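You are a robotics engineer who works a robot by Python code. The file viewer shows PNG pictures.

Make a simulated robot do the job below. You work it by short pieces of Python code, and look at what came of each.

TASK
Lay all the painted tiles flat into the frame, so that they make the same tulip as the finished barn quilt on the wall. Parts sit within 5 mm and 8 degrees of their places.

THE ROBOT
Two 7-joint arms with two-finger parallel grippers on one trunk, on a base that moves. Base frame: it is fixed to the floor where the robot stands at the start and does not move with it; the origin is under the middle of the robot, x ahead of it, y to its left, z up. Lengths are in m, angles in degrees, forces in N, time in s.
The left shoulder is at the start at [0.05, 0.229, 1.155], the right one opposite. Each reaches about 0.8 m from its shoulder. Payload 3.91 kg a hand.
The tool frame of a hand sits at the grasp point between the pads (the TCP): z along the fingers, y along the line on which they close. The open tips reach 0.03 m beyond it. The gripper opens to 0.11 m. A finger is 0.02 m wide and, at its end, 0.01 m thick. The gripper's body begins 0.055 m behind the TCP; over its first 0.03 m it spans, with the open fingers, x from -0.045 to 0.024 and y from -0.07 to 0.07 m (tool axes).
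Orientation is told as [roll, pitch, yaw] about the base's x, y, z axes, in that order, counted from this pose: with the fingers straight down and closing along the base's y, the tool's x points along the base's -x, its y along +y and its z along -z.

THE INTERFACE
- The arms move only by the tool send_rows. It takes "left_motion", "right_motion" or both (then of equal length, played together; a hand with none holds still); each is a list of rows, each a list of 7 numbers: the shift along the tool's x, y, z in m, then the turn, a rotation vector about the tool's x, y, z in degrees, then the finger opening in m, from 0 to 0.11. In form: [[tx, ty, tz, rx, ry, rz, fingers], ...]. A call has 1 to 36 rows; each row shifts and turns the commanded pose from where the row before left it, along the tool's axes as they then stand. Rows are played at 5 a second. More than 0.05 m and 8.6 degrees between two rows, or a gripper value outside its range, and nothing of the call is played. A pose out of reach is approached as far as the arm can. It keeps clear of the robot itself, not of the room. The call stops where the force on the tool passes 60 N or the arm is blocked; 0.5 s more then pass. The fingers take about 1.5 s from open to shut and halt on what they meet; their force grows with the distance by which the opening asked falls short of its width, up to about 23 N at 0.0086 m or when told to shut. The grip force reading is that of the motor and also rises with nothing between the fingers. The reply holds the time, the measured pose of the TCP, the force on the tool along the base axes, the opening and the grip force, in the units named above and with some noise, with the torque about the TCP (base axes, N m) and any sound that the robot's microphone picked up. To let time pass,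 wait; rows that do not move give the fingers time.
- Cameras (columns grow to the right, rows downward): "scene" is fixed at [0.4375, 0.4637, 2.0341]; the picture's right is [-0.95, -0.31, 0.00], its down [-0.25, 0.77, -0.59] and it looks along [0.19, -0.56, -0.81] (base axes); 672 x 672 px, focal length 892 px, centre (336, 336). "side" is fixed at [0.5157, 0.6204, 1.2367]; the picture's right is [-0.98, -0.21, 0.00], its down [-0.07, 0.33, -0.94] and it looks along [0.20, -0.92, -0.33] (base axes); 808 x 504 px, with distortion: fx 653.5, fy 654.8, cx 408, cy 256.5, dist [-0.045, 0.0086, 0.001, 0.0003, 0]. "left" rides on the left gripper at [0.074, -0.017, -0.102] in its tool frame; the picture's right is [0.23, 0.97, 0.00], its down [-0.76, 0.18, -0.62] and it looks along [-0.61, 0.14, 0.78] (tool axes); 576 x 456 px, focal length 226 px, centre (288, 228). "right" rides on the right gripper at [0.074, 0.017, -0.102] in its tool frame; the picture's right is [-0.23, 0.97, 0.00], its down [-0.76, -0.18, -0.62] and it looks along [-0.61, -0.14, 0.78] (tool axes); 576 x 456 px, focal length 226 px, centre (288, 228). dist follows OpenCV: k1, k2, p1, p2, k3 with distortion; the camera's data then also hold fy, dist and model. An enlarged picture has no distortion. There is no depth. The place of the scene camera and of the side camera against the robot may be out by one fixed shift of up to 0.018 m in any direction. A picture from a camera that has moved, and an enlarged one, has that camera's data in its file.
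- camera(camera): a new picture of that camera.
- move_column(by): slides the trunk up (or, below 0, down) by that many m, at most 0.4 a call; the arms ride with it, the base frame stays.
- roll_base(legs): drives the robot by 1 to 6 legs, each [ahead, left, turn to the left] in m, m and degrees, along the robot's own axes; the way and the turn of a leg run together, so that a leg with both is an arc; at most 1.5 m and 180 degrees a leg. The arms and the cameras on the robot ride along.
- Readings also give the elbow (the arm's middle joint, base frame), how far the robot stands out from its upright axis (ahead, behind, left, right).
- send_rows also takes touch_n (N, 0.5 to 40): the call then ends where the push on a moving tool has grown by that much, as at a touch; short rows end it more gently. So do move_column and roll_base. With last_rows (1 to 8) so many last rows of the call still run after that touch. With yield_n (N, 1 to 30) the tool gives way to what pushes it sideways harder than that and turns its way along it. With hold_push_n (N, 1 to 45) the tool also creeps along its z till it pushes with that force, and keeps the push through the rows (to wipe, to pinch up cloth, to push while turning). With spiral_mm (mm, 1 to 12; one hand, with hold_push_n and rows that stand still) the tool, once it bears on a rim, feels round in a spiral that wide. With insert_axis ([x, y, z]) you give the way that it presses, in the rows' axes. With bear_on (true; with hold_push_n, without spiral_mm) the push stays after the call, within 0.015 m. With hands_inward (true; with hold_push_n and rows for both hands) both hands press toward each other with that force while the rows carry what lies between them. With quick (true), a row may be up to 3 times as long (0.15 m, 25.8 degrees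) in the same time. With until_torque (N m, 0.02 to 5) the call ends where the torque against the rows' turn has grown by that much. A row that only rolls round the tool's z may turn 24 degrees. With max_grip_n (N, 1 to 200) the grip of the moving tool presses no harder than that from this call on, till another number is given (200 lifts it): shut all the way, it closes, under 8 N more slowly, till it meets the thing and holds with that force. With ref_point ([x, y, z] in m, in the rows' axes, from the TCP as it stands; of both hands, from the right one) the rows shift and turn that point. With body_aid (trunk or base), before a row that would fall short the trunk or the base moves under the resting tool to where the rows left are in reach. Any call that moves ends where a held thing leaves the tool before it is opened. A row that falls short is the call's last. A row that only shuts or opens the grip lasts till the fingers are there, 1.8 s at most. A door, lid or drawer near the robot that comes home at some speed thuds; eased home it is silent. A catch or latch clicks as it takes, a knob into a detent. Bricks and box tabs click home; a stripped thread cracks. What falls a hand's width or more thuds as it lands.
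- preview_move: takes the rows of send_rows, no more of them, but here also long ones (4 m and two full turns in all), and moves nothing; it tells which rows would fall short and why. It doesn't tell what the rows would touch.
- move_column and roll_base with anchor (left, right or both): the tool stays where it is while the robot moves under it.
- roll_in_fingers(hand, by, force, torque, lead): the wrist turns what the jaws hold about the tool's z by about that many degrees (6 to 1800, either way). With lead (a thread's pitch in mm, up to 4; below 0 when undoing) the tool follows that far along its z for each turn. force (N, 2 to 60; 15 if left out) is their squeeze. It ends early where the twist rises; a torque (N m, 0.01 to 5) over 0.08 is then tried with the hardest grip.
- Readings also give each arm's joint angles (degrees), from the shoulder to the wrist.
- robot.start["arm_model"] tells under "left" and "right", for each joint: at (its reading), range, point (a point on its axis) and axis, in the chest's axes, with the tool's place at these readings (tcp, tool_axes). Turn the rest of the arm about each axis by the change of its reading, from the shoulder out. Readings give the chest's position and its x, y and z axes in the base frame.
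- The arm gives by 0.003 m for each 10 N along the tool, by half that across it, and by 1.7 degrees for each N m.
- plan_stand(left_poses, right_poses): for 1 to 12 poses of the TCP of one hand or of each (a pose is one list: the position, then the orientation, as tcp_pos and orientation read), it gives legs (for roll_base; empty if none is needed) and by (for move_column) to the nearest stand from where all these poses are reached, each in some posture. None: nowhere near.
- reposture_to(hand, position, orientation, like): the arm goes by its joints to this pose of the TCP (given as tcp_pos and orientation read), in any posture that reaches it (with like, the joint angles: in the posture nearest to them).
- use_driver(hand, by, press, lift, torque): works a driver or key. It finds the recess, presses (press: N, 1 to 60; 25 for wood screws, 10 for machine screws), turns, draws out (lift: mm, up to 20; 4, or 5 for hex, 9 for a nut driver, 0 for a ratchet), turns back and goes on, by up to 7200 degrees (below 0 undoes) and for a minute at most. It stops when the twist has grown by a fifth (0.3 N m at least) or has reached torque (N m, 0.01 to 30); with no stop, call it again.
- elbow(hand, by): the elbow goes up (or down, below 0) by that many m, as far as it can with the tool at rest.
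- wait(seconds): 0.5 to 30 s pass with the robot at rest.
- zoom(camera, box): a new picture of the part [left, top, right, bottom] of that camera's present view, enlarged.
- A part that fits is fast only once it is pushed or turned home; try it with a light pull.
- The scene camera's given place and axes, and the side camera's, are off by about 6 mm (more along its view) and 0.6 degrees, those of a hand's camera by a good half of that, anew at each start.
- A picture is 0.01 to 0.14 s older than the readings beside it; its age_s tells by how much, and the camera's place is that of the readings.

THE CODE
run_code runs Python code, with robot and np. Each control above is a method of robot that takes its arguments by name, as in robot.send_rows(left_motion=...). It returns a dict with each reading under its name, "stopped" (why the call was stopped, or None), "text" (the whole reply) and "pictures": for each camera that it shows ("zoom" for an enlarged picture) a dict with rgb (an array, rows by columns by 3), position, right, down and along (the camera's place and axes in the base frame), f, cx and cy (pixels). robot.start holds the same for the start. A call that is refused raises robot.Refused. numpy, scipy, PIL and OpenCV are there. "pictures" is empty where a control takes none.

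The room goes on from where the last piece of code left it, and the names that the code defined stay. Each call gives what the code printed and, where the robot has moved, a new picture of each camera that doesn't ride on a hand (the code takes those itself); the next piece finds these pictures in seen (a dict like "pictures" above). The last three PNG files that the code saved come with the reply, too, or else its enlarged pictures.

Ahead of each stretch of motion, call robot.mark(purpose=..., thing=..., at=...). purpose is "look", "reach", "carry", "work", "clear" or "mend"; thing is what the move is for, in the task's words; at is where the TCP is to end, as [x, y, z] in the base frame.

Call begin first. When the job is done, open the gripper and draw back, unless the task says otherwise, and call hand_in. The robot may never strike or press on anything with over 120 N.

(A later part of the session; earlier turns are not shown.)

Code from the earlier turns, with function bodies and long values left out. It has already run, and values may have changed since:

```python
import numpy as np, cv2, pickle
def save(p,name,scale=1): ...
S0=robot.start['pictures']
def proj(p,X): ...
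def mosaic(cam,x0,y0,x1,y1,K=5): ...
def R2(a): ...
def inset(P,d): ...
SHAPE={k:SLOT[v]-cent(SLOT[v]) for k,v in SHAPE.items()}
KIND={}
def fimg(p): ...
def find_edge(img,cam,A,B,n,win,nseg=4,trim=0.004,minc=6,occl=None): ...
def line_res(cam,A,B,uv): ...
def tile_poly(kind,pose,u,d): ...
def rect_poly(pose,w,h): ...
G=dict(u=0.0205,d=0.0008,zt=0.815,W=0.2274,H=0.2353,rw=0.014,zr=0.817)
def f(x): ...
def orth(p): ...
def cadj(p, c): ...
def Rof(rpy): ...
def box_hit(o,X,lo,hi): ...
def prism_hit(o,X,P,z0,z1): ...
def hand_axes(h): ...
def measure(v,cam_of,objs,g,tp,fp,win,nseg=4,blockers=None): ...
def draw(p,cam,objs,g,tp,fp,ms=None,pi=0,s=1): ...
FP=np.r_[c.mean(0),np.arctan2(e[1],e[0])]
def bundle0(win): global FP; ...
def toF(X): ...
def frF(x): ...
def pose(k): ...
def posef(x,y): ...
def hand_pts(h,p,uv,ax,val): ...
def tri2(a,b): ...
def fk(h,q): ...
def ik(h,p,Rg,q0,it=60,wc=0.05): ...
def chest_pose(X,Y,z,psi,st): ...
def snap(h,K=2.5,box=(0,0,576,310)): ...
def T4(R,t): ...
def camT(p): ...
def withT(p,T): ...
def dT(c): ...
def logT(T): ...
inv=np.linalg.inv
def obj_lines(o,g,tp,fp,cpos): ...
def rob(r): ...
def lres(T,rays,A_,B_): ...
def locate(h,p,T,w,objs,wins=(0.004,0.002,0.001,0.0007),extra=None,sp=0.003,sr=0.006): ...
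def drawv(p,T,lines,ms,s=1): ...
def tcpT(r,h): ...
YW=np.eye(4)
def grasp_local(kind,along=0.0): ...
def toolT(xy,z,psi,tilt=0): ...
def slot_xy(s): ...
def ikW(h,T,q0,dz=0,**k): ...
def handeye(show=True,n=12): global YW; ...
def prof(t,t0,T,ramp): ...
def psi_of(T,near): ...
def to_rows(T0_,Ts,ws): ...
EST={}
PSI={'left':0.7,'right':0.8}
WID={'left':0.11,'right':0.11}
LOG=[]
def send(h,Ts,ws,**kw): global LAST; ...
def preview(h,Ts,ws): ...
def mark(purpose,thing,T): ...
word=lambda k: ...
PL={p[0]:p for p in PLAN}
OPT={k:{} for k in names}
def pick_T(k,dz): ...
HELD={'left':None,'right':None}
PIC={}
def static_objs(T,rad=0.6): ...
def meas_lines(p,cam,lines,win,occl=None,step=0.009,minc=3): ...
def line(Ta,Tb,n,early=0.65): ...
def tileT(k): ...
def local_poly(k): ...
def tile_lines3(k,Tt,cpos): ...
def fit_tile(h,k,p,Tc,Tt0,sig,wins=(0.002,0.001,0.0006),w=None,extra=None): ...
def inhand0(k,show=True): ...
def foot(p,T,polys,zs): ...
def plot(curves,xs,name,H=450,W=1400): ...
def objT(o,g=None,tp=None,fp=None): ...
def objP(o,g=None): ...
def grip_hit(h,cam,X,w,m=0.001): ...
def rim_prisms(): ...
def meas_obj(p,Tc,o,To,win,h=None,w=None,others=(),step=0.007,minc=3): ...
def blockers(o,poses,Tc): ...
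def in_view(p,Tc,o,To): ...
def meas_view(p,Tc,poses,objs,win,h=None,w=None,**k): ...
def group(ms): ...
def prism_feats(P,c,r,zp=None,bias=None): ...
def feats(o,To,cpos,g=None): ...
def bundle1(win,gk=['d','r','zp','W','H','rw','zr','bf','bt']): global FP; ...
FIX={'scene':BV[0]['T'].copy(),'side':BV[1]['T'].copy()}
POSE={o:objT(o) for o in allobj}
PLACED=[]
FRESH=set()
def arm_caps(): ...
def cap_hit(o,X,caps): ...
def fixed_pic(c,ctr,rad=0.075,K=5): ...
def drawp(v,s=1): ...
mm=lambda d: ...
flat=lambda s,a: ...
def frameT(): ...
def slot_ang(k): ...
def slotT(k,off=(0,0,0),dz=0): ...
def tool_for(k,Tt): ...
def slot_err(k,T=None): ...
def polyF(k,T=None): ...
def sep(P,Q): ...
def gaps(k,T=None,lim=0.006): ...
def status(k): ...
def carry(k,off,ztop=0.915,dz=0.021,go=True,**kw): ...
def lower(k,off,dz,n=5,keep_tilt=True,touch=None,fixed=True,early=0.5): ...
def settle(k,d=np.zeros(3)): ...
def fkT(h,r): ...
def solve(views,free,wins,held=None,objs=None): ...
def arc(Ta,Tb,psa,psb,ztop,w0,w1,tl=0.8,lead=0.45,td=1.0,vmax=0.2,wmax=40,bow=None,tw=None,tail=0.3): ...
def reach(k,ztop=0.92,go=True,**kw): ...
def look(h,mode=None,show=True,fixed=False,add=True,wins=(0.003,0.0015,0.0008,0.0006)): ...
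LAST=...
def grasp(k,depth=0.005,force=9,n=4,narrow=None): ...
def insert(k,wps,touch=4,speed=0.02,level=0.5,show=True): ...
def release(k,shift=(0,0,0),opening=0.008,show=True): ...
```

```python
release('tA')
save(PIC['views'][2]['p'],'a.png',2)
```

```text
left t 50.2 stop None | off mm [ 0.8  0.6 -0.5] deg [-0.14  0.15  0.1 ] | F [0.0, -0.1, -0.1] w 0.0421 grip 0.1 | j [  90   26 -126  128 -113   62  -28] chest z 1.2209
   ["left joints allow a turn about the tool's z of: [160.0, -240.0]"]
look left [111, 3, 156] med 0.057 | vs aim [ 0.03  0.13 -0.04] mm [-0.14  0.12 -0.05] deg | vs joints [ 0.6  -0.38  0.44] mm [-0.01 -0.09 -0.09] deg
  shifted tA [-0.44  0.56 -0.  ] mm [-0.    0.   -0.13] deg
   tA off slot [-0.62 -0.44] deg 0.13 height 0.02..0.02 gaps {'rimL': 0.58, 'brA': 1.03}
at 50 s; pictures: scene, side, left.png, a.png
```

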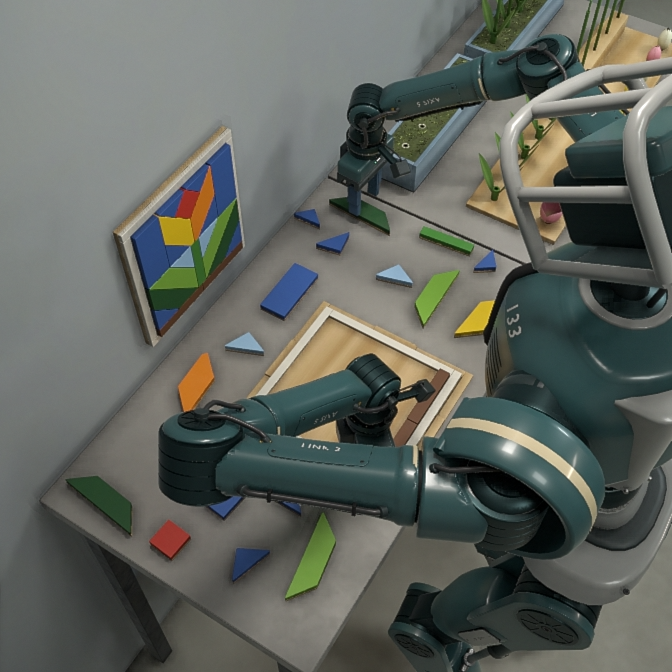

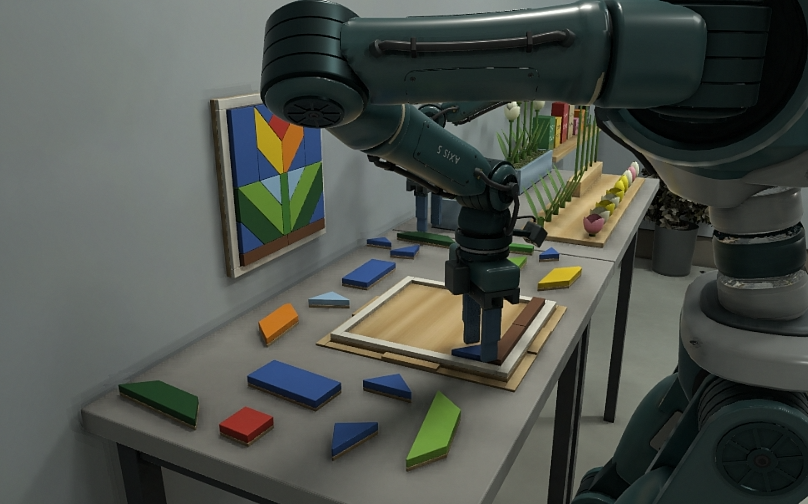

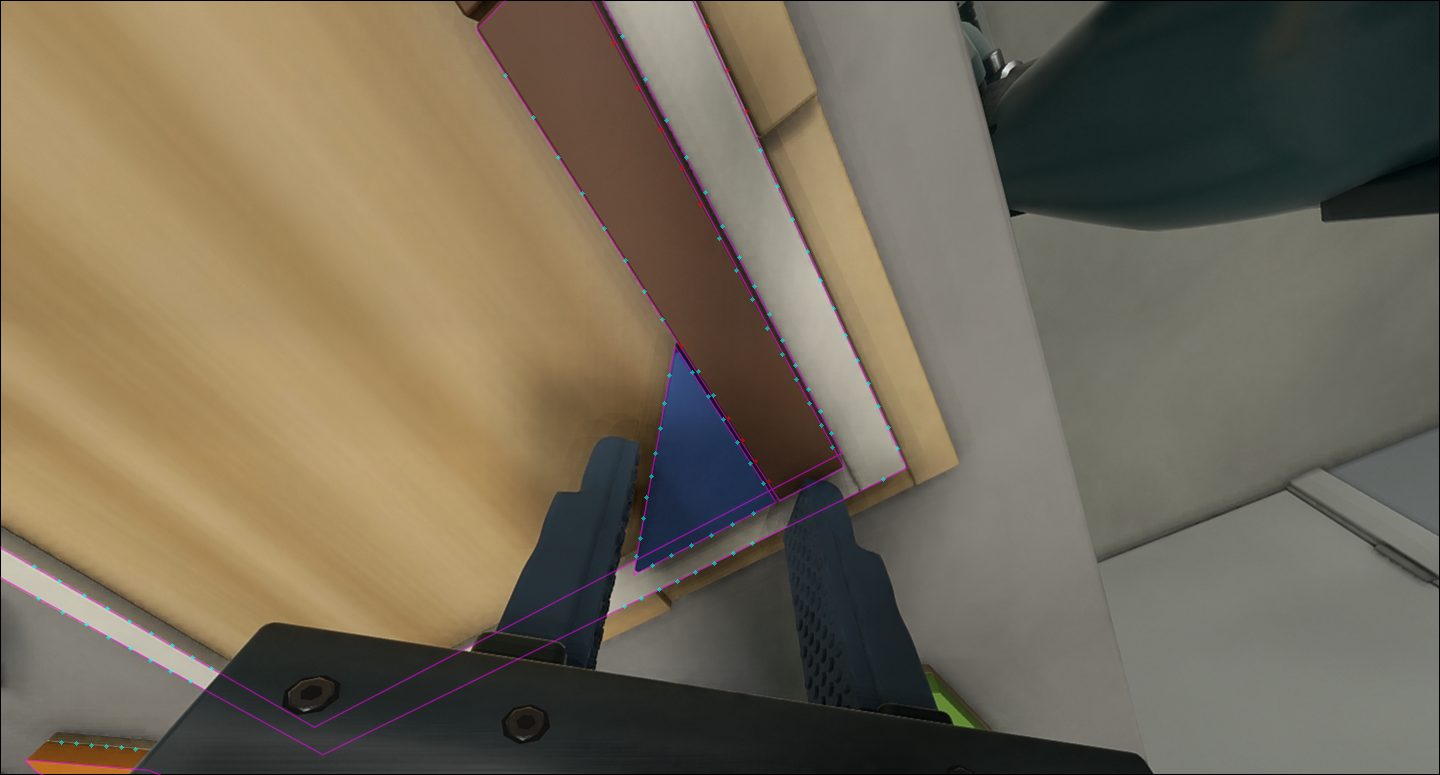

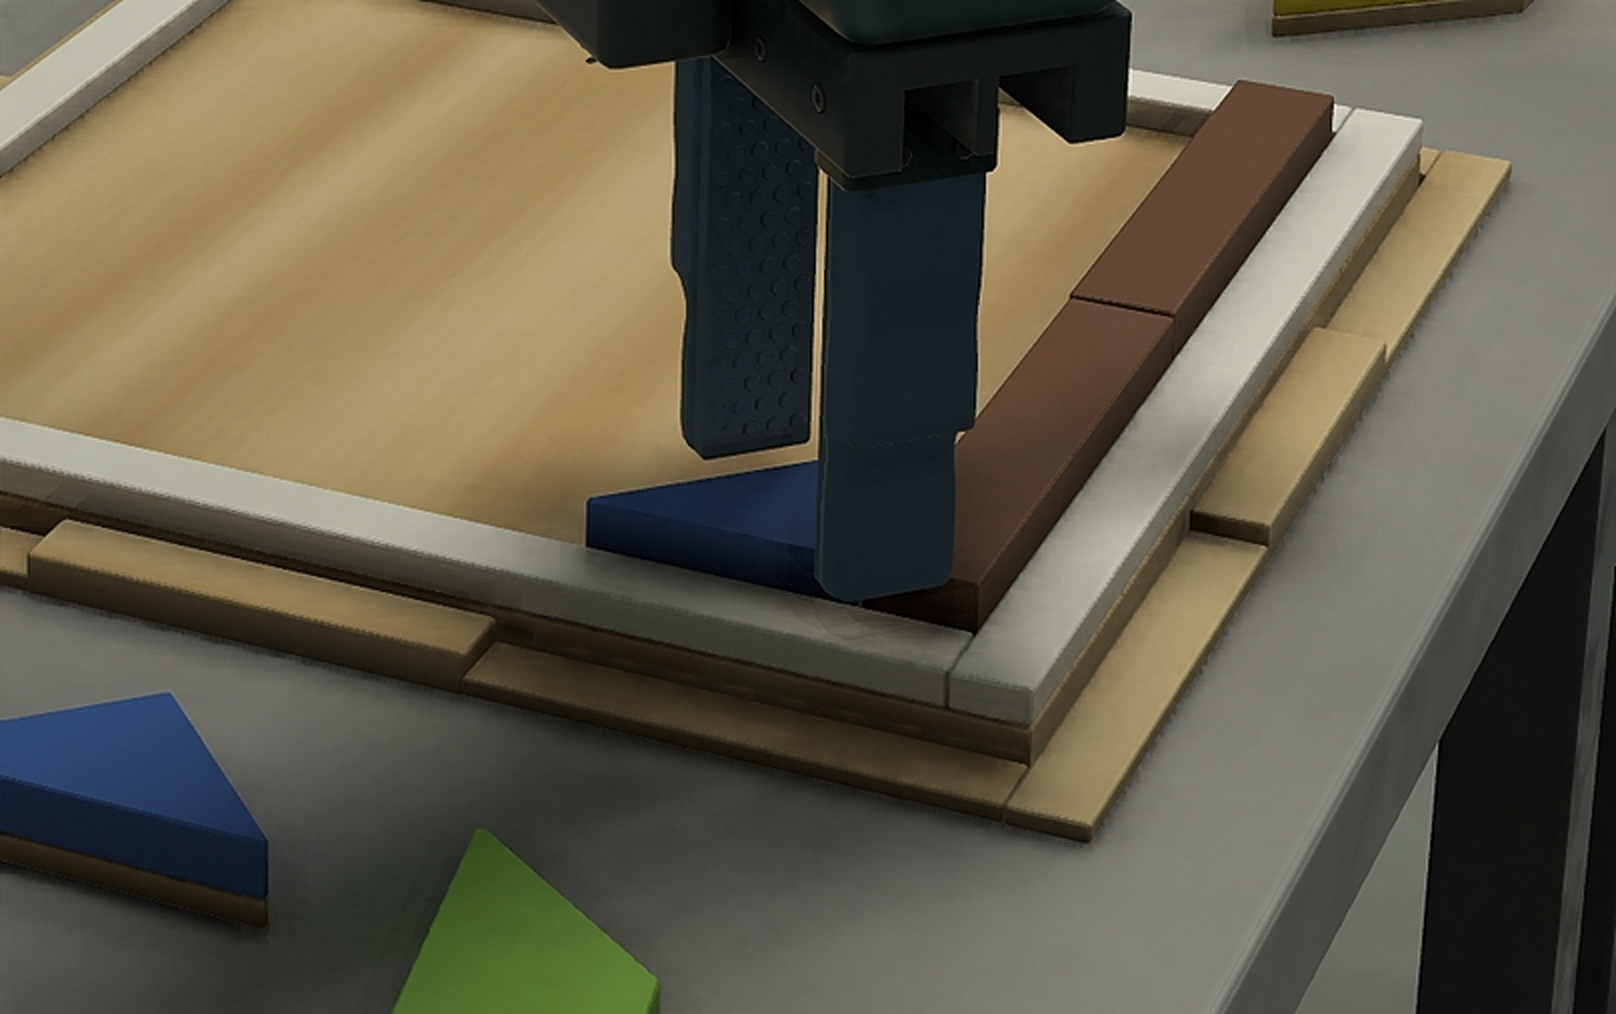

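```python
def survey(show=False,zfree=False):
    views=[]
    for c,K in(('scene',5),('side',5)):
        uv=proj(withT(S0[c],FIX[c]),np.c_[rect_poly(FP,0.27,0.28),[G['zr']]*4]); H,W=S0[c]['rgb'].shape[:2]
        x0,y0=(uv.min(0)-6).astype(int); x1,y1=(uv.max(0)+6).astype(int); y0=min(y0,y1-int(H/K)-1)
        views.append(dict(p=mosaic(c,int(x0),int(y0),int(x1),int(y1),K),T=FIX[c].copy(),h=None,w=None,s=1.1,sig=np.array([3e-5]*6),step=0.007))
    free={o:flat(0.001,0.01) if o in FRESH else flat(0.0003,0.004) for o in PLACED}; free['fin']=flat(0.0003,0.001)
    mv,sd=solve(views,free,(0.0012,0.0007),None,PLACED+['fin','fout']); PIC['survey']=views
    print('survey',[len(v['ms']) for v in views],{o:np.r_[slot_err(o)[0][:2]*1000,np.degrees(slot_err(o)[0][2])].round(1).tolist() for o in PLACED})
    for o in free:
        if np.linalg.norm(mv[o][:2])>0.0003 or abs(mv[o][5])>0.006: print('  shifted',o,mm(mv[o]))
    if show: save(drawp(views[0]),'sv0.png'); save(drawp(views[1]),'sv1.png')
PL['tC']=('tC','left','cornerR',0,-45)
if reach('tC'):
    survey()
    if grasp('tC',0.0048): carry('tC',(-0.002,0.002,0),dz=0.019)
```

```text
reach tC 12 every row is in reach
left t 53.1 stop None | off mm [-1.7 -1.2 -1.5] deg [-0.   -0.1   0.15] | F [-0.1, 0.0, -0.2] w 0.0509 grip 0.1 | j [  93   46 -125  121 -106   61 -103] chest z 1.2217
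   ["left joints allow a turn about the tool's z of: [70.0, -280.0]"]
look left [199] med 0.040 | vs aim [-1.05 -0.2  -1.13] mm [ 0.09 -0.    0.08] deg | vs joints [-0.37 -0.17 -1.13] mm [ 0.14 -0.03  0.09] deg
survey [126, 236] {'brA': [-0.8, -0.7, 0.1], 'brB': [0.1, -0.1, -0.1], 'tA': [-0.9, -0.9, 0.1]}
  shifted brA [ 0.12  0.33 -0.  ] mm [-0.   -0.   -0.06] deg
  shifted tA [-0.36 -0.27 -0.  ] mm [ 0.    0.   -0.07] deg
left t 55.6 stop None | off mm [-0.3 -0.3 -1.1] deg [-0.   -0.1   0.05] | F [0.6, 0.1, 0.4] w 0.034 grip 8.8 | j [  90   45 -126  118 -109   59 -102] chest z 1.2217
   ["left joints allow a turn about the tool's z of: [70.0, -280.0]"]
look left [158] med 0.040 | vs aim [-0.94 -0.13 -0.35] mm [ 0.14 -0.01  0.06] deg | vs joints [ 0.19  0.57 -0.69] mm [ 0.15  0.06 -0.01] deg
  held tC 22 moved [-0.14 -0.31  0.01] mm [-0.01 -0.04  0.12] deg centre in tool [ 0.84  5.65 25.52] sd [0.08 0.08 0.1 ]
  shifted tA [0.28 0.12 0.  ] mm [ 0.    0.   -0.02] deg
14 every row is in reach
left t 58.7 stop None | off mm [-0.2 -3.3  2.5] deg [-0.36 -0.01  0.11] | F [-0.5, -0.6, -0.2] w 0.0338 grip 9.1 | j [  86   -9 -114  100  -98   68 -115] chest z 1.2181
   ["left joints allow a turn about the tool's z of: [50.0, -310.0]"]
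look left [225, 6, 229] med 0.038 | vs aim [ 0.88 -3.24  2.6 ] mm [-0.33  0.07  0.09] deg | vs joints [-0.58 -0.64 -0.17] mm [ 0.09  0.07 -0.13] deg
  held tC 22 slip [0.   0.07 0.01] mm [-0.04 -0.06 -0.16] deg centre in tool [ 0.89  5.71 25.51] sd [0.08 0.09 0.11]
  shifted tA [-0.24 -0.2  -0.  ] mm [-0.  0.  0.] deg
   tC off slot [-0.48 -0.77] deg -0.24 height 16.32..16.53 gaps {'rimR': 1.62, 'brB': 0.46}
at 59 s; pictures: scene, side, left.png
```

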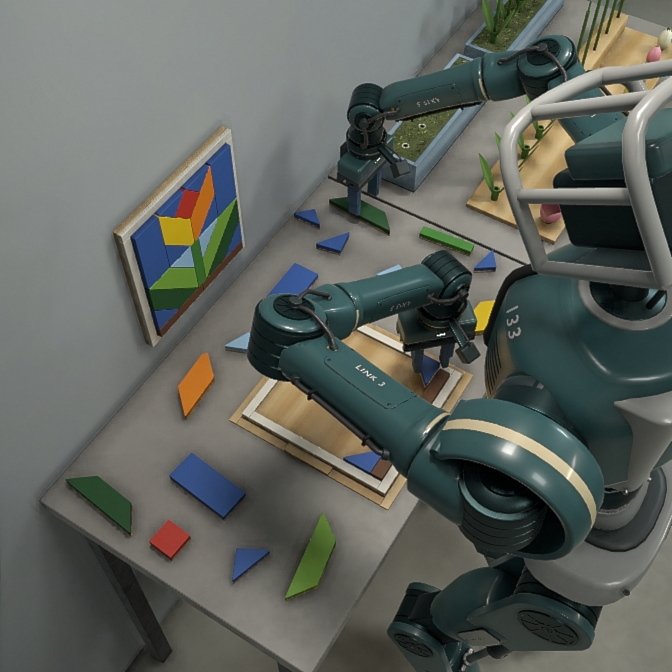

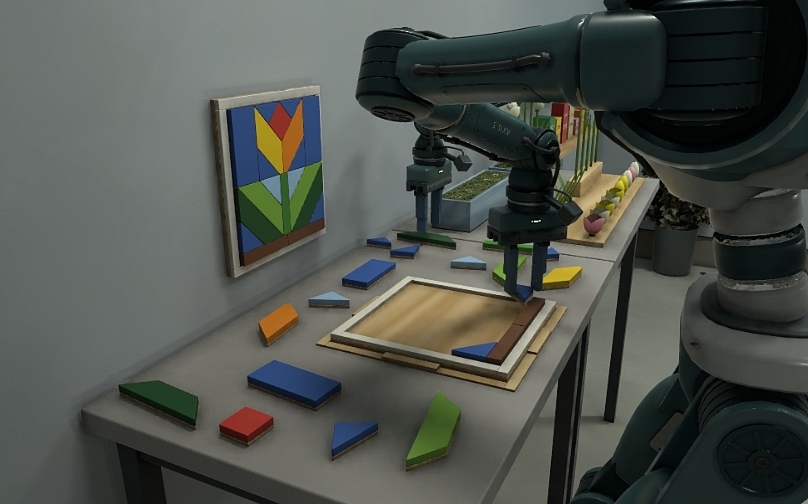

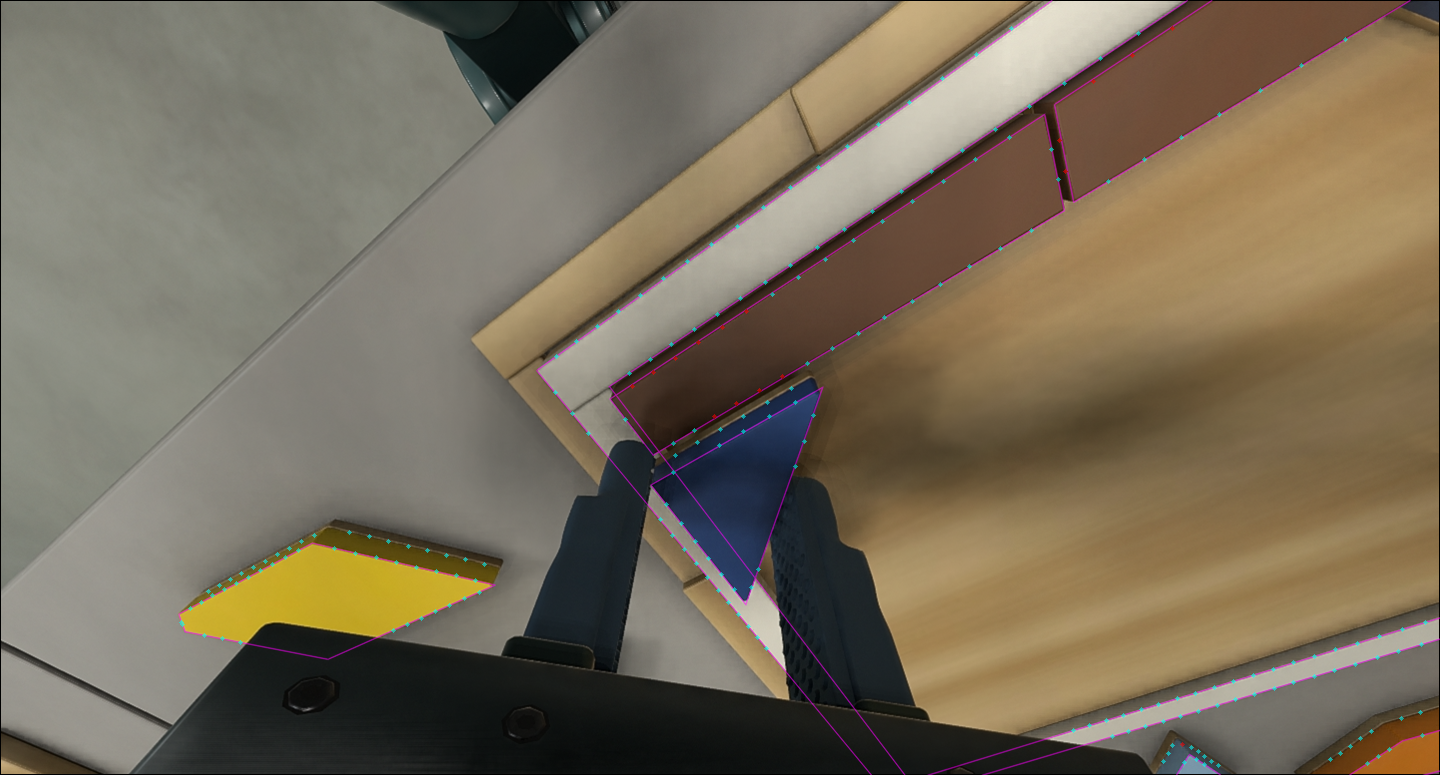

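```python
CMD={h:EST[h].copy() for h in EST}; CMN={'left':1,'right':1}
def send(h,Ts,ws,start=None,**kw):
    global LAST
    S=EST[h] if start is None else start
    rows=to_rows(S,Ts,ws); r=robot.send_rows(**{h+'_motion':rows},**kw); LAST=r
    Tm=YW@tcpT(r,h); CMD[h]=CMD[h]@inv(S)@Ts[-1]
    EST[h]=Ts[-1].copy() if not r['stopped'] else Tm; WID[h]=ws[-1]; PSI[h]=psi_of(EST[h],psi_of(Ts[len(Ts)//2],PSI[h]))
    if r['stopped']: CMD[h]=Tm.copy(); CMN[h]=0
    LOG.append(dict(h=h,goal=Ts[-1],rows=rows,cmd=CMD[h].copy(),r={k:v for k,v in r.items() if k!='pictures'}))
    print(h,'t',r['t'],'stop',r['stopped'],'| F',r[h+'_ft_force'],'w',r[h+'_width'],'grip',r[h+'_finger_force'],'| j',np.round(r[h+'_joint angles']).astype(int),'chest z',r['chest position'][2])
    extra=[l for l in r['text'].split('\n') if not any(l.startswith(a) for a in('t:','left_','right_','trunk travel','robot x','stands out','chest ','left joints allow','right joints allow'))]
    if extra: print('  ',extra)
    return r
_look=look
def look(h,*a,**k):
    v=_look(h,*a,**k); e=logT(inv(CMD[h])@EST[h]); CMN[h]+=1; print('  vs command',mm(e)); CMD[h]=CMD[h]@dT(e*max(0.2,1/CMN[h])); LOG[-1]['est']=EST[h].copy(); return v
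def reach(k,ztop=0.92,go=True,show=True,**kw):
    h=PL[k][1]; T,ps,w=pick_T(k,0.018); S=CMD[h].copy(); Ts,ws=arc(S,T,PSI[h],ps,ztop,WID[h],w+OPT[k].get('open',0.016),**kw)
    pv=robot.preview_move(**{h+'_motion':to_rows(S,Ts,ws)})['text']; print('reach',k,len(Ts),pv)
    if go and pv.startswith('every row'): mark('reach',word(k),pick_T(k,-0.005)[0]); send(h,Ts,ws,S); PSI[h]=ps; look(h,show=show); return True
def carry(k,off,ztop=0.915,dz=0.02,go=True,**kw):
    h=PL[k][1]; T=tool_for(k,slotT(k,(off[0]/1000,off[1]/1000,0),dz)); ps=psi_of(T,PL[k][4]); S=CMD[h].copy(); Ts,ws=arc(S,T,PSI[h],ps,ztop,0,0,**kw)
    pv=robot.preview_move(**{h+'_motion':to_rows(S,Ts,ws)})['text']; print('carry',k,len(Ts),pv)
    if go and pv.startswith('every row'):
        mark('carry',word(k),tool_for(k,slotT(k))); send(h,Ts,ws,S); PSI[h]=ps; look(h,fixed=True); status(k); return True
insert('tC',[(-1.0,0.7,0,15.9),(-1.0,0.7,0,13),(-0.6,0.0,0,7),(0.6,-0.9,0,5.3)]);
```

```text
left t 60.0 stop None | F [0.0, -0.6, -0.7] w 0.0338 grip 8.4 | j [  85   -9 -115   99  -99   67 -115] chest z 1.2181
look left [192, 4, 224] med 0.035 | vs aim [ 0.43  2.41 -0.6 ] mm [-0.23 -0.02  0.24] deg | vs joints [-0.88  0.17 -0.86] mm [-0.02  0.01  0.01] deg
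  held tC 17 slip [ 0.08 -0.03 -0.  ] mm [ 0.   -0.05  0.02] deg centre in tool [ 0.81  5.75 25.51] sd [0.11 0.1  0.11]
  vs command [ 0.43  2.41 -0.6 ] mm [-0.23 -0.02  0.24] deg
   tC off slot [-1.41  0.71] deg -0.20 height 5.75..6.05 gaps {'rimR': 2.56, 'brB': 1.85}
at 60 s; pictures: scene, side, left.png
```

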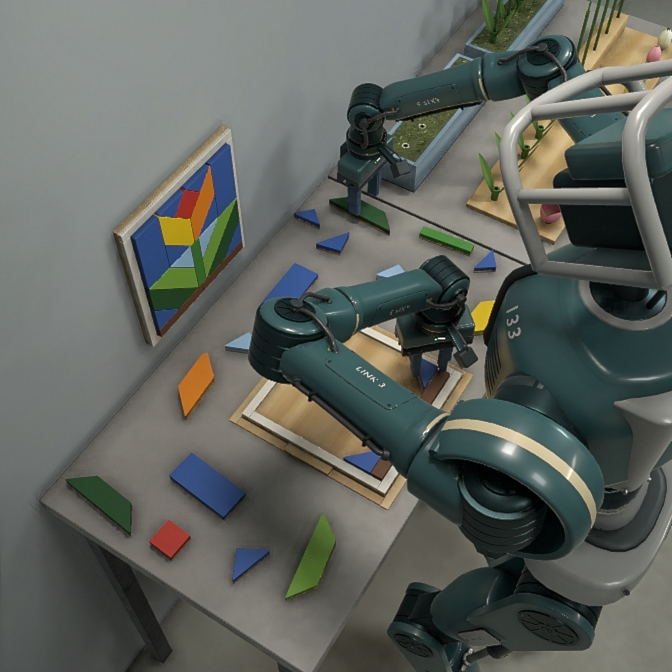

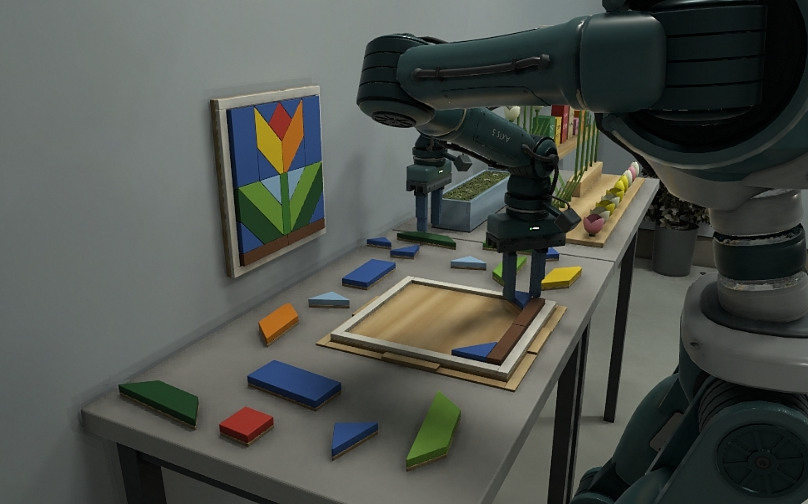

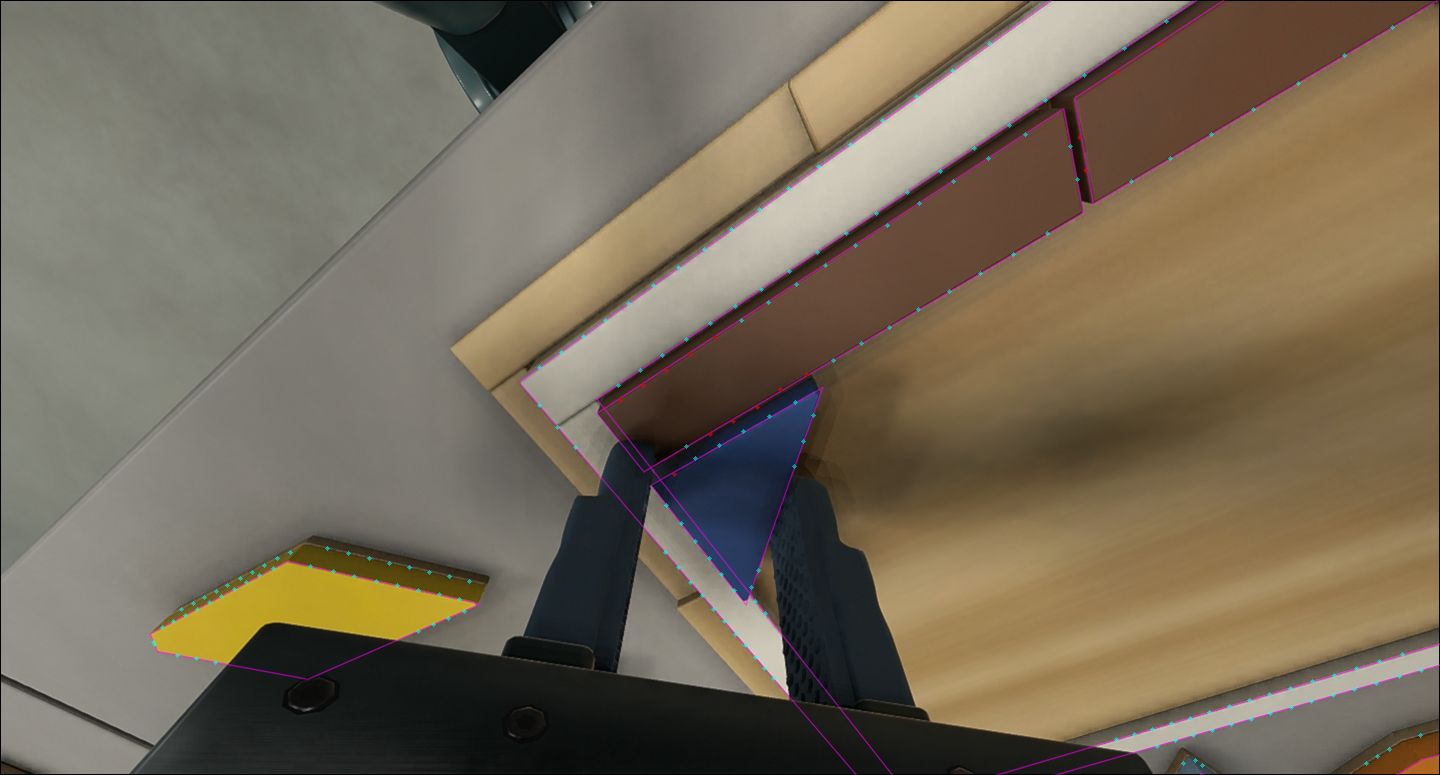

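```python
insert('tC',[(0.7,-0.9,0,5.4)],level=0);
for l in LOG[-4:]: print(l['r']['left_joint angles'],l['r']['chest position'])
```

```text
left t 61.1 stop None | F [1.1, 1.3, 1.1] w 0.0338 grip 9.1 | j [  85  -10 -115   98  -99   67 -114] chest z 1.2181
look left [186, 4, 223] med 0.036 | vs aim [ 0.22 -0.01  0.41] mm [ 0.34  0.14 -0.21] deg | vs joints [-1.24  0.74 -0.11] mm [ 0.19  0.01 -0.27] deg
  held tC 17 slip [-0.   -0.   -0.04] mm [-0.   -0.04  0.01] deg centre in tool [ 0.81  5.74 25.55] sd [0.11 0.1  0.13]
  shifted brB [ 0.04  0.56 -0.  ] mm [ 0.   -0.   -0.02] deg
  vs command [0.44 1.2  0.12] mm [ 0.23  0.13 -0.09] deg
   tC off slot [ 0.62 -1.24] deg 0.22 height 4.87..4.96 gaps {'rimR': 0.58, 'brB': 0.39}
[90.1, 44.9, -126.1, 118.4, -109.1, 58.8, -102.0] [0.3016, -0.1872, 1.2217]
[86.3, -9.2, -113.7, 99.7, -98.1, 68.2, -114.7] [0.3013, -0.1857, 1.2181]
[85.1, -9.4, -114.9, 98.7, -99.1, 67.3, -114.8] [0.3013, -0.1857, 1.2181]
[84.9, -9.8, -114.8, 98.5, -99.0, 67.4, -114.5] [0.3013, -0.1857, 1.2181]
at 61 s; pictures: scene, side, left.png
```

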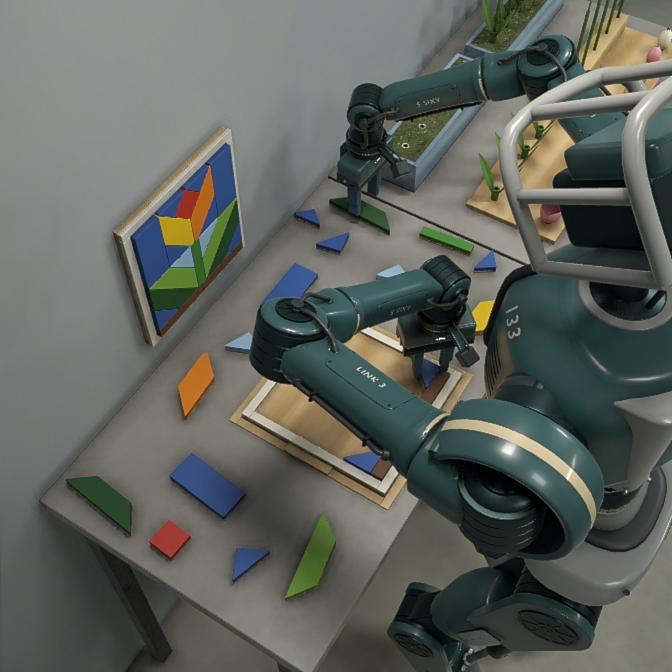

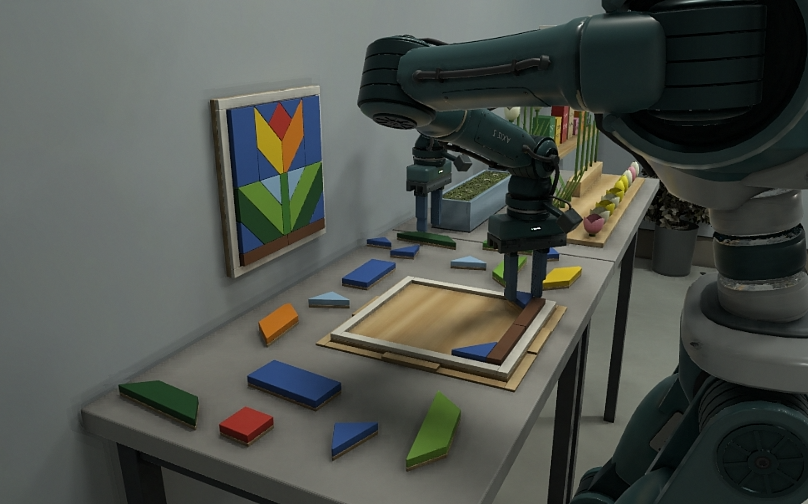

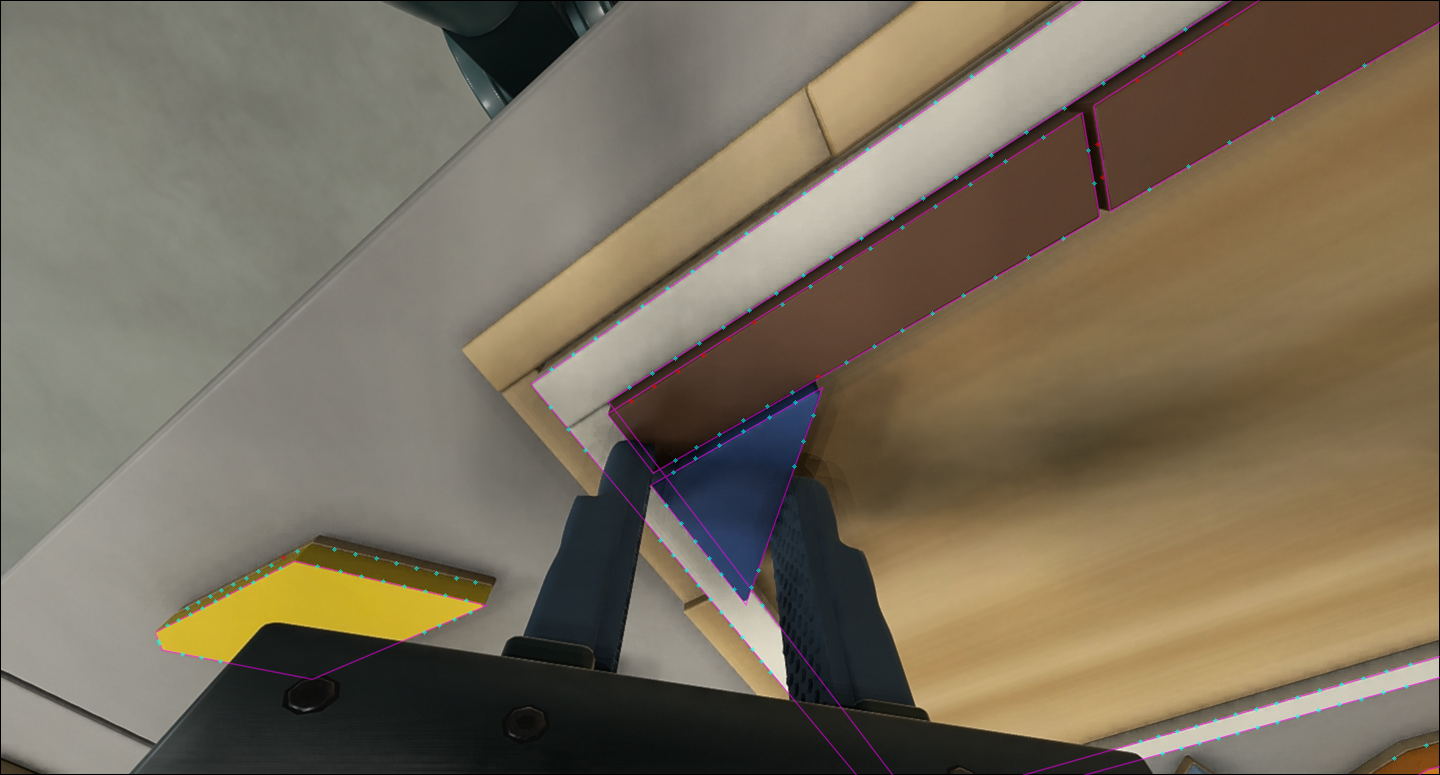

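```python
DC,WC,HC=0.00035,0.2207,0.2307
def polyF(k,T=None):
    M=inv(frameT())@(POSE[k] if T is None else T); P=inset(SHAPE[KIND[k]]*G['u'],DC); return P@M[:2,:2].T+M[:2,3]
def gaps(k,T=None,lim=0.007):
    P=polyF(k,T); g={'rimL':P[:,0].min()+WC/2,'rimR':WC/2-P[:,0].max(),'rimN':P[:,1].min()+HC/2,'rimF':HC/2-P[:,1].max()}
    for o in PLACED:
        if o!=k: g[o]=sep(P,polyF(o))
    return {a:b for a,b in g.items() if b<lim}
release('tC',show=False)
if reach('dgA'): survey()
```

```text
left t 61.7 stop None | F [-0.4, -0.7, 0.1] w 0.0419 grip 0.0 | j [  85  -10 -115   98  -99   67 -114] chest z 1.2181
look left [193, 4, 225] med 0.033 | vs aim [ 0.17 -0.83 -0.25] mm [-0.24 -0.03  0.19] deg | vs joints [-1.06 -0.07 -0.37] mm [-0.05 -0.02  0.01] deg
  shifted tC [ 1.44  0.68 -0.  ] mm [ 0.   -0.   -0.23] deg
  vs command [ 0.45 -0.03 -0.18] mm [-0.09  0.05  0.13] deg
   tC off slot [-0.17  0.33] deg -0.02 height -0.01..0.01 gaps {'rimR': 0.86, 'brB': 1.81}
reach dgA 20 every row is in reach
left t 66.1 stop None | F [1.0, 0.3, 0.5] w 0.051 grip 0.1 | j [  84   38 -112   56  -79   66 -170] chest z 1.2206
look left [75] med 0.054 | vs aim [-0.55  0.86  1.64] mm [0.37 0.06 0.07] deg | vs joints [-1.75 -1.52 -0.06] mm [ 0.1  -0.03  0.11] deg
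  vs command [-0.55  0.86  1.64] mm [0.37 0.06 0.07] deg
survey [216, 366] {'brA': [-0.9, -0.6, 0.1], 'brB': [0.1, -0.7, -0.2], 'tA': [-1.1, -0.8, -0.0], 'tC': [-0.2, 0.2, -0.1]}
at 66 s; pictures: scene, side, left.png
```

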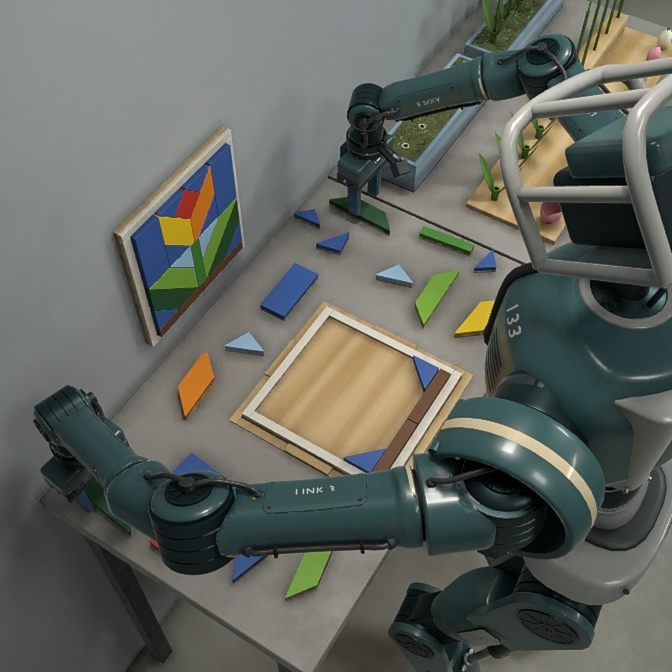

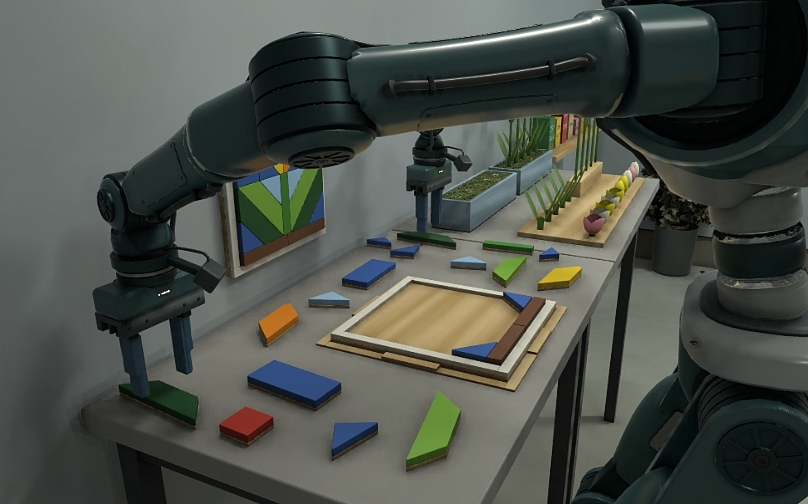

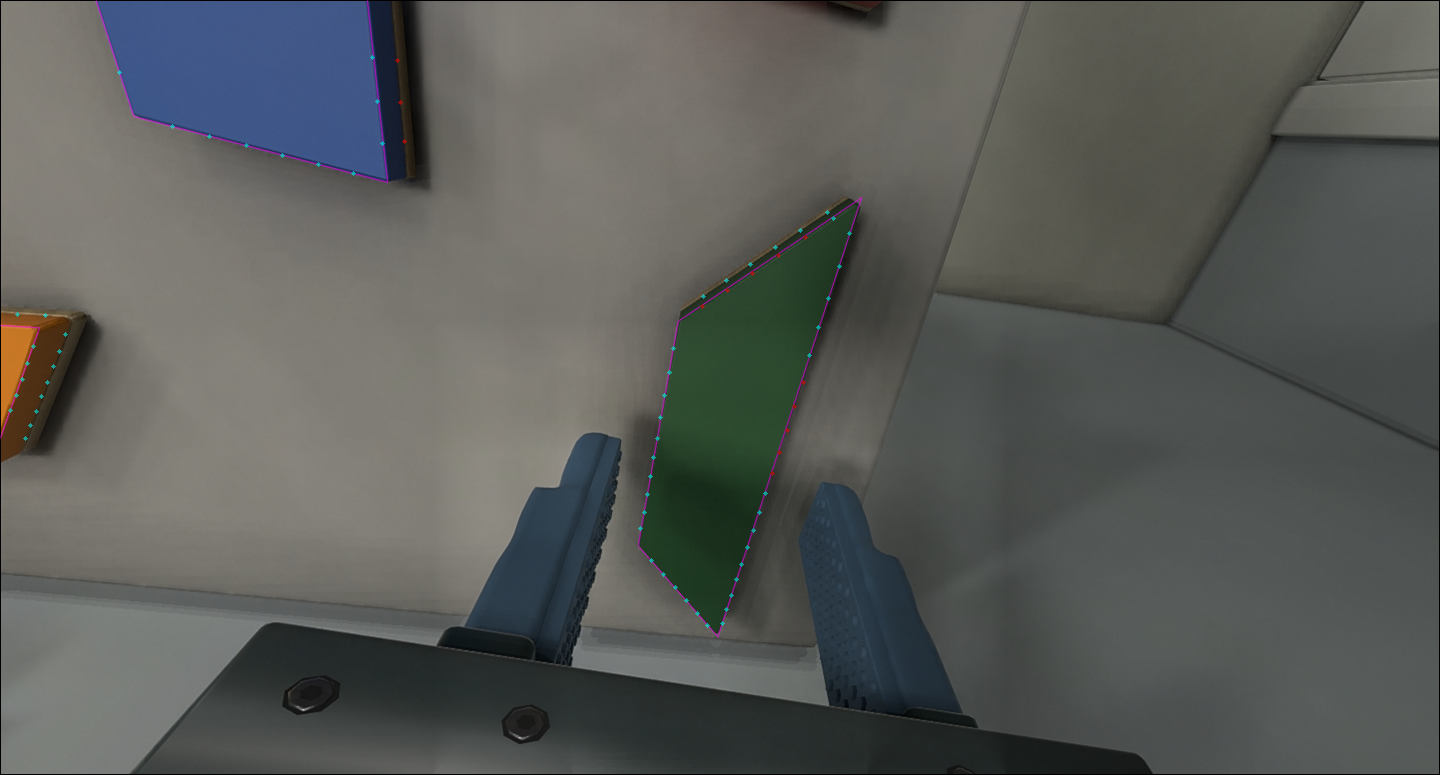

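```python
_arc=arc
def arc(Ta,Tb,psa,psb,ztop,w0,w1,app=None,**kw):
    if app is None: return _arc(Ta,Tb,psa,psb,ztop,w0,w1,**kw)
    a=np.r_[R2(FP[2])@np.array(app)/1000,0]; Tb2=Tb.copy(); Tb2[:3,3]-=a; kw.setdefault('tail',0.55); td=kw.get('td',1.0)
    Ts,ws=_arc(Ta,Tb2,psa,psb,ztop,w0,w1,**kw); tend=len(Ts)*0.2
    for i,T in enumerate(Ts): T[:3,3]+=a*prof((i+1)*0.2,tend-td,td,0.5)
    return Ts,ws
look('right',show=False)
if grasp('dgB',0.0046): carry('dgB',(4,4),app=(-5,-5))
```

```text
look right [76] med 0.049 | vs aim [0.22 0.12 0.13] mm [ 0.03 -0.04  0.01] deg | vs joints [-1.5  -1.71  1.64] mm [-0.18 -0.01  0.04] deg
  vs command [0.22 0.12 0.13] mm [ 0.03 -0.04  0.01] deg
right t 68.6 stop None | F [-1.0, -0.7, -0.6] w 0.0343 grip 9.2 | j [  84   44 -115   65  -82   62 -156] chest z 1.2206
look right [58] med 0.019 | vs aim [-0.08  0.01  2.29] mm [0.25 0.06 0.26] deg | vs joints [-1.91 -1.25  1.12] mm [-0.21 -0.06  0.02] deg
  held dgB 24 moved [-0.07  0.24  0.03] mm [ 0.01  0.02 -0.17] deg centre in tool [ 0.29  2.18 23.07] sd [0.13 0.11 0.09]
  vs command [0.02 0.07 2.36] mm [0.26 0.04 0.27] deg
carry dgB 24 every row is in reach
right t 73.9 stop None | F [-0.5, 0.7, 0.5] w 0.0342 grip 9.0 | j [  84    1 -111  103 -101   71   61] chest z 1.2182
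look right [120, 51, 275] med 0.073 | vs aim [-0.49  0.33  0.92] mm [-0.16 -0.39 -0.03] deg | vs joints [0.11 0.45 0.43] mm [0.05 0.08 0.06] deg
  held dgB 24 slip [ 0.01 -0.11 -0.2 ] mm [-0.2  -0.15 -0.03] deg centre in tool [ 0.21  2.11 23.27] sd [0.08 0.08 0.05]
  vs command [-0.49  0.33  0.92] mm [-0.16 -0.39 -0.03] deg
   dgB off slot [4.78 3.71] deg 0.01 height 18.13..19.69 gaps {'rimL': 5.48, 'brA': 5.01, 'brB': 6.51}
at 74 s; pictures: scene, side, right.png
```

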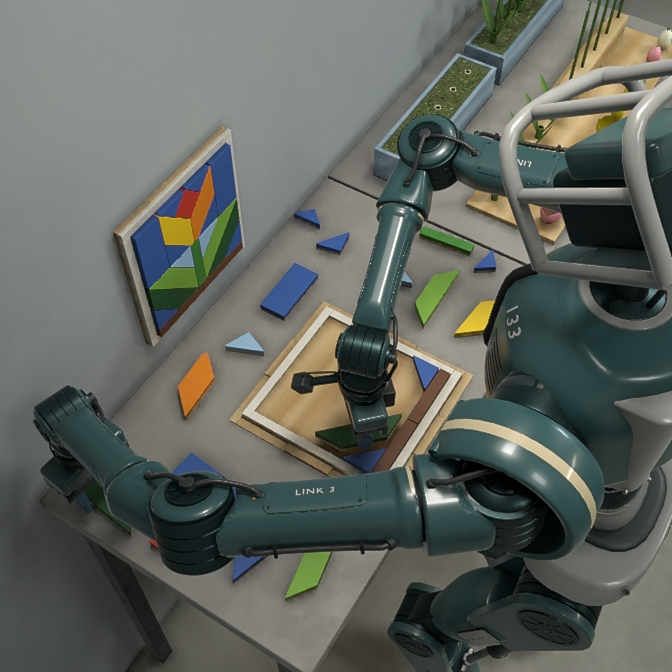

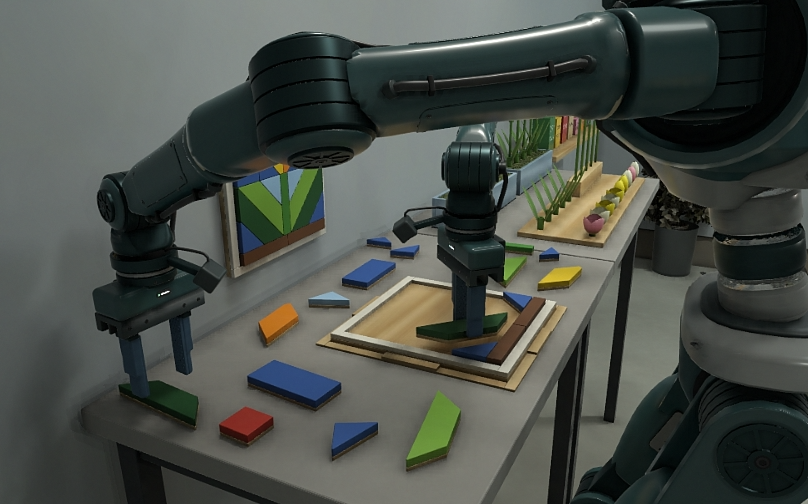

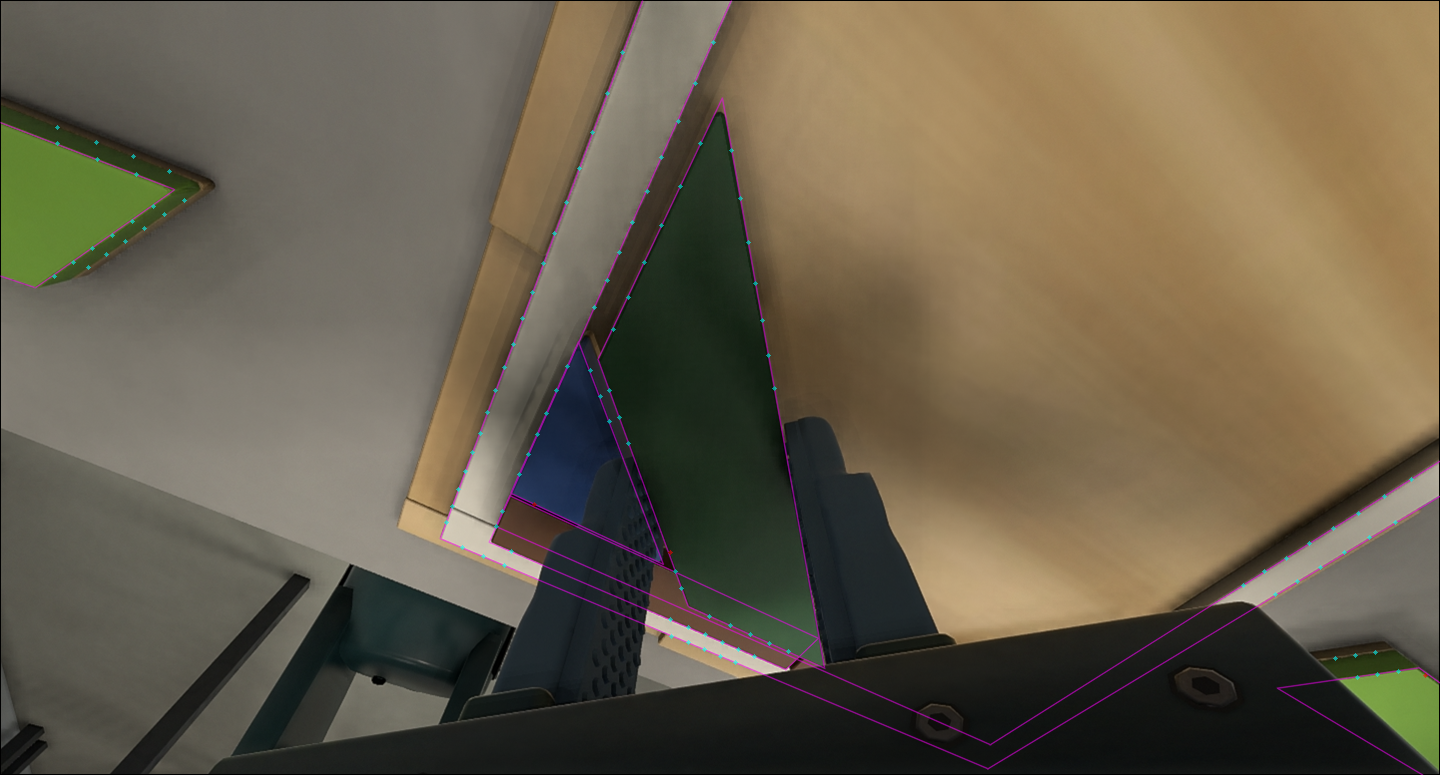

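```python
insert('dgB',[(2.8,1.9,0,13),(1.2,0.2,0,8.6),(-0.2,-1.3,0,7.6)],level=0.8);
```

```text
right t 75.4 stop None | F [2.3, -0.2, -0.1] w 0.0342 grip 8.3 | j [  82    0 -112  102 -103   70   62] chest z 1.2183
look right [109, 39, 237] med 0.095 | vs aim [-0.29 -0.21 -0.38] mm [-0.3   0.1   0.01] deg | vs joints [0.11 0.25 0.33] mm [0.02 0.14 0.2 ] deg
  held dgB 24 slip [-0.5   0.3  -0.05] mm [-0.28 -0.07 -0.16] deg centre in tool [ 0.78  1.97 23.32] sd [0.08 0.09 0.05]
  vs command [-0.72  0.06  0.32] mm [-0.42 -0.2  -0.02] deg
   dgB off slot [-0.55 -1.25] deg -0.16 height 7.65..8.32 gaps {'rimL': 0.18, 'brA': 0.05, 'tA': 0.56}
at 75 s; pictures: scene, side, right.png
```

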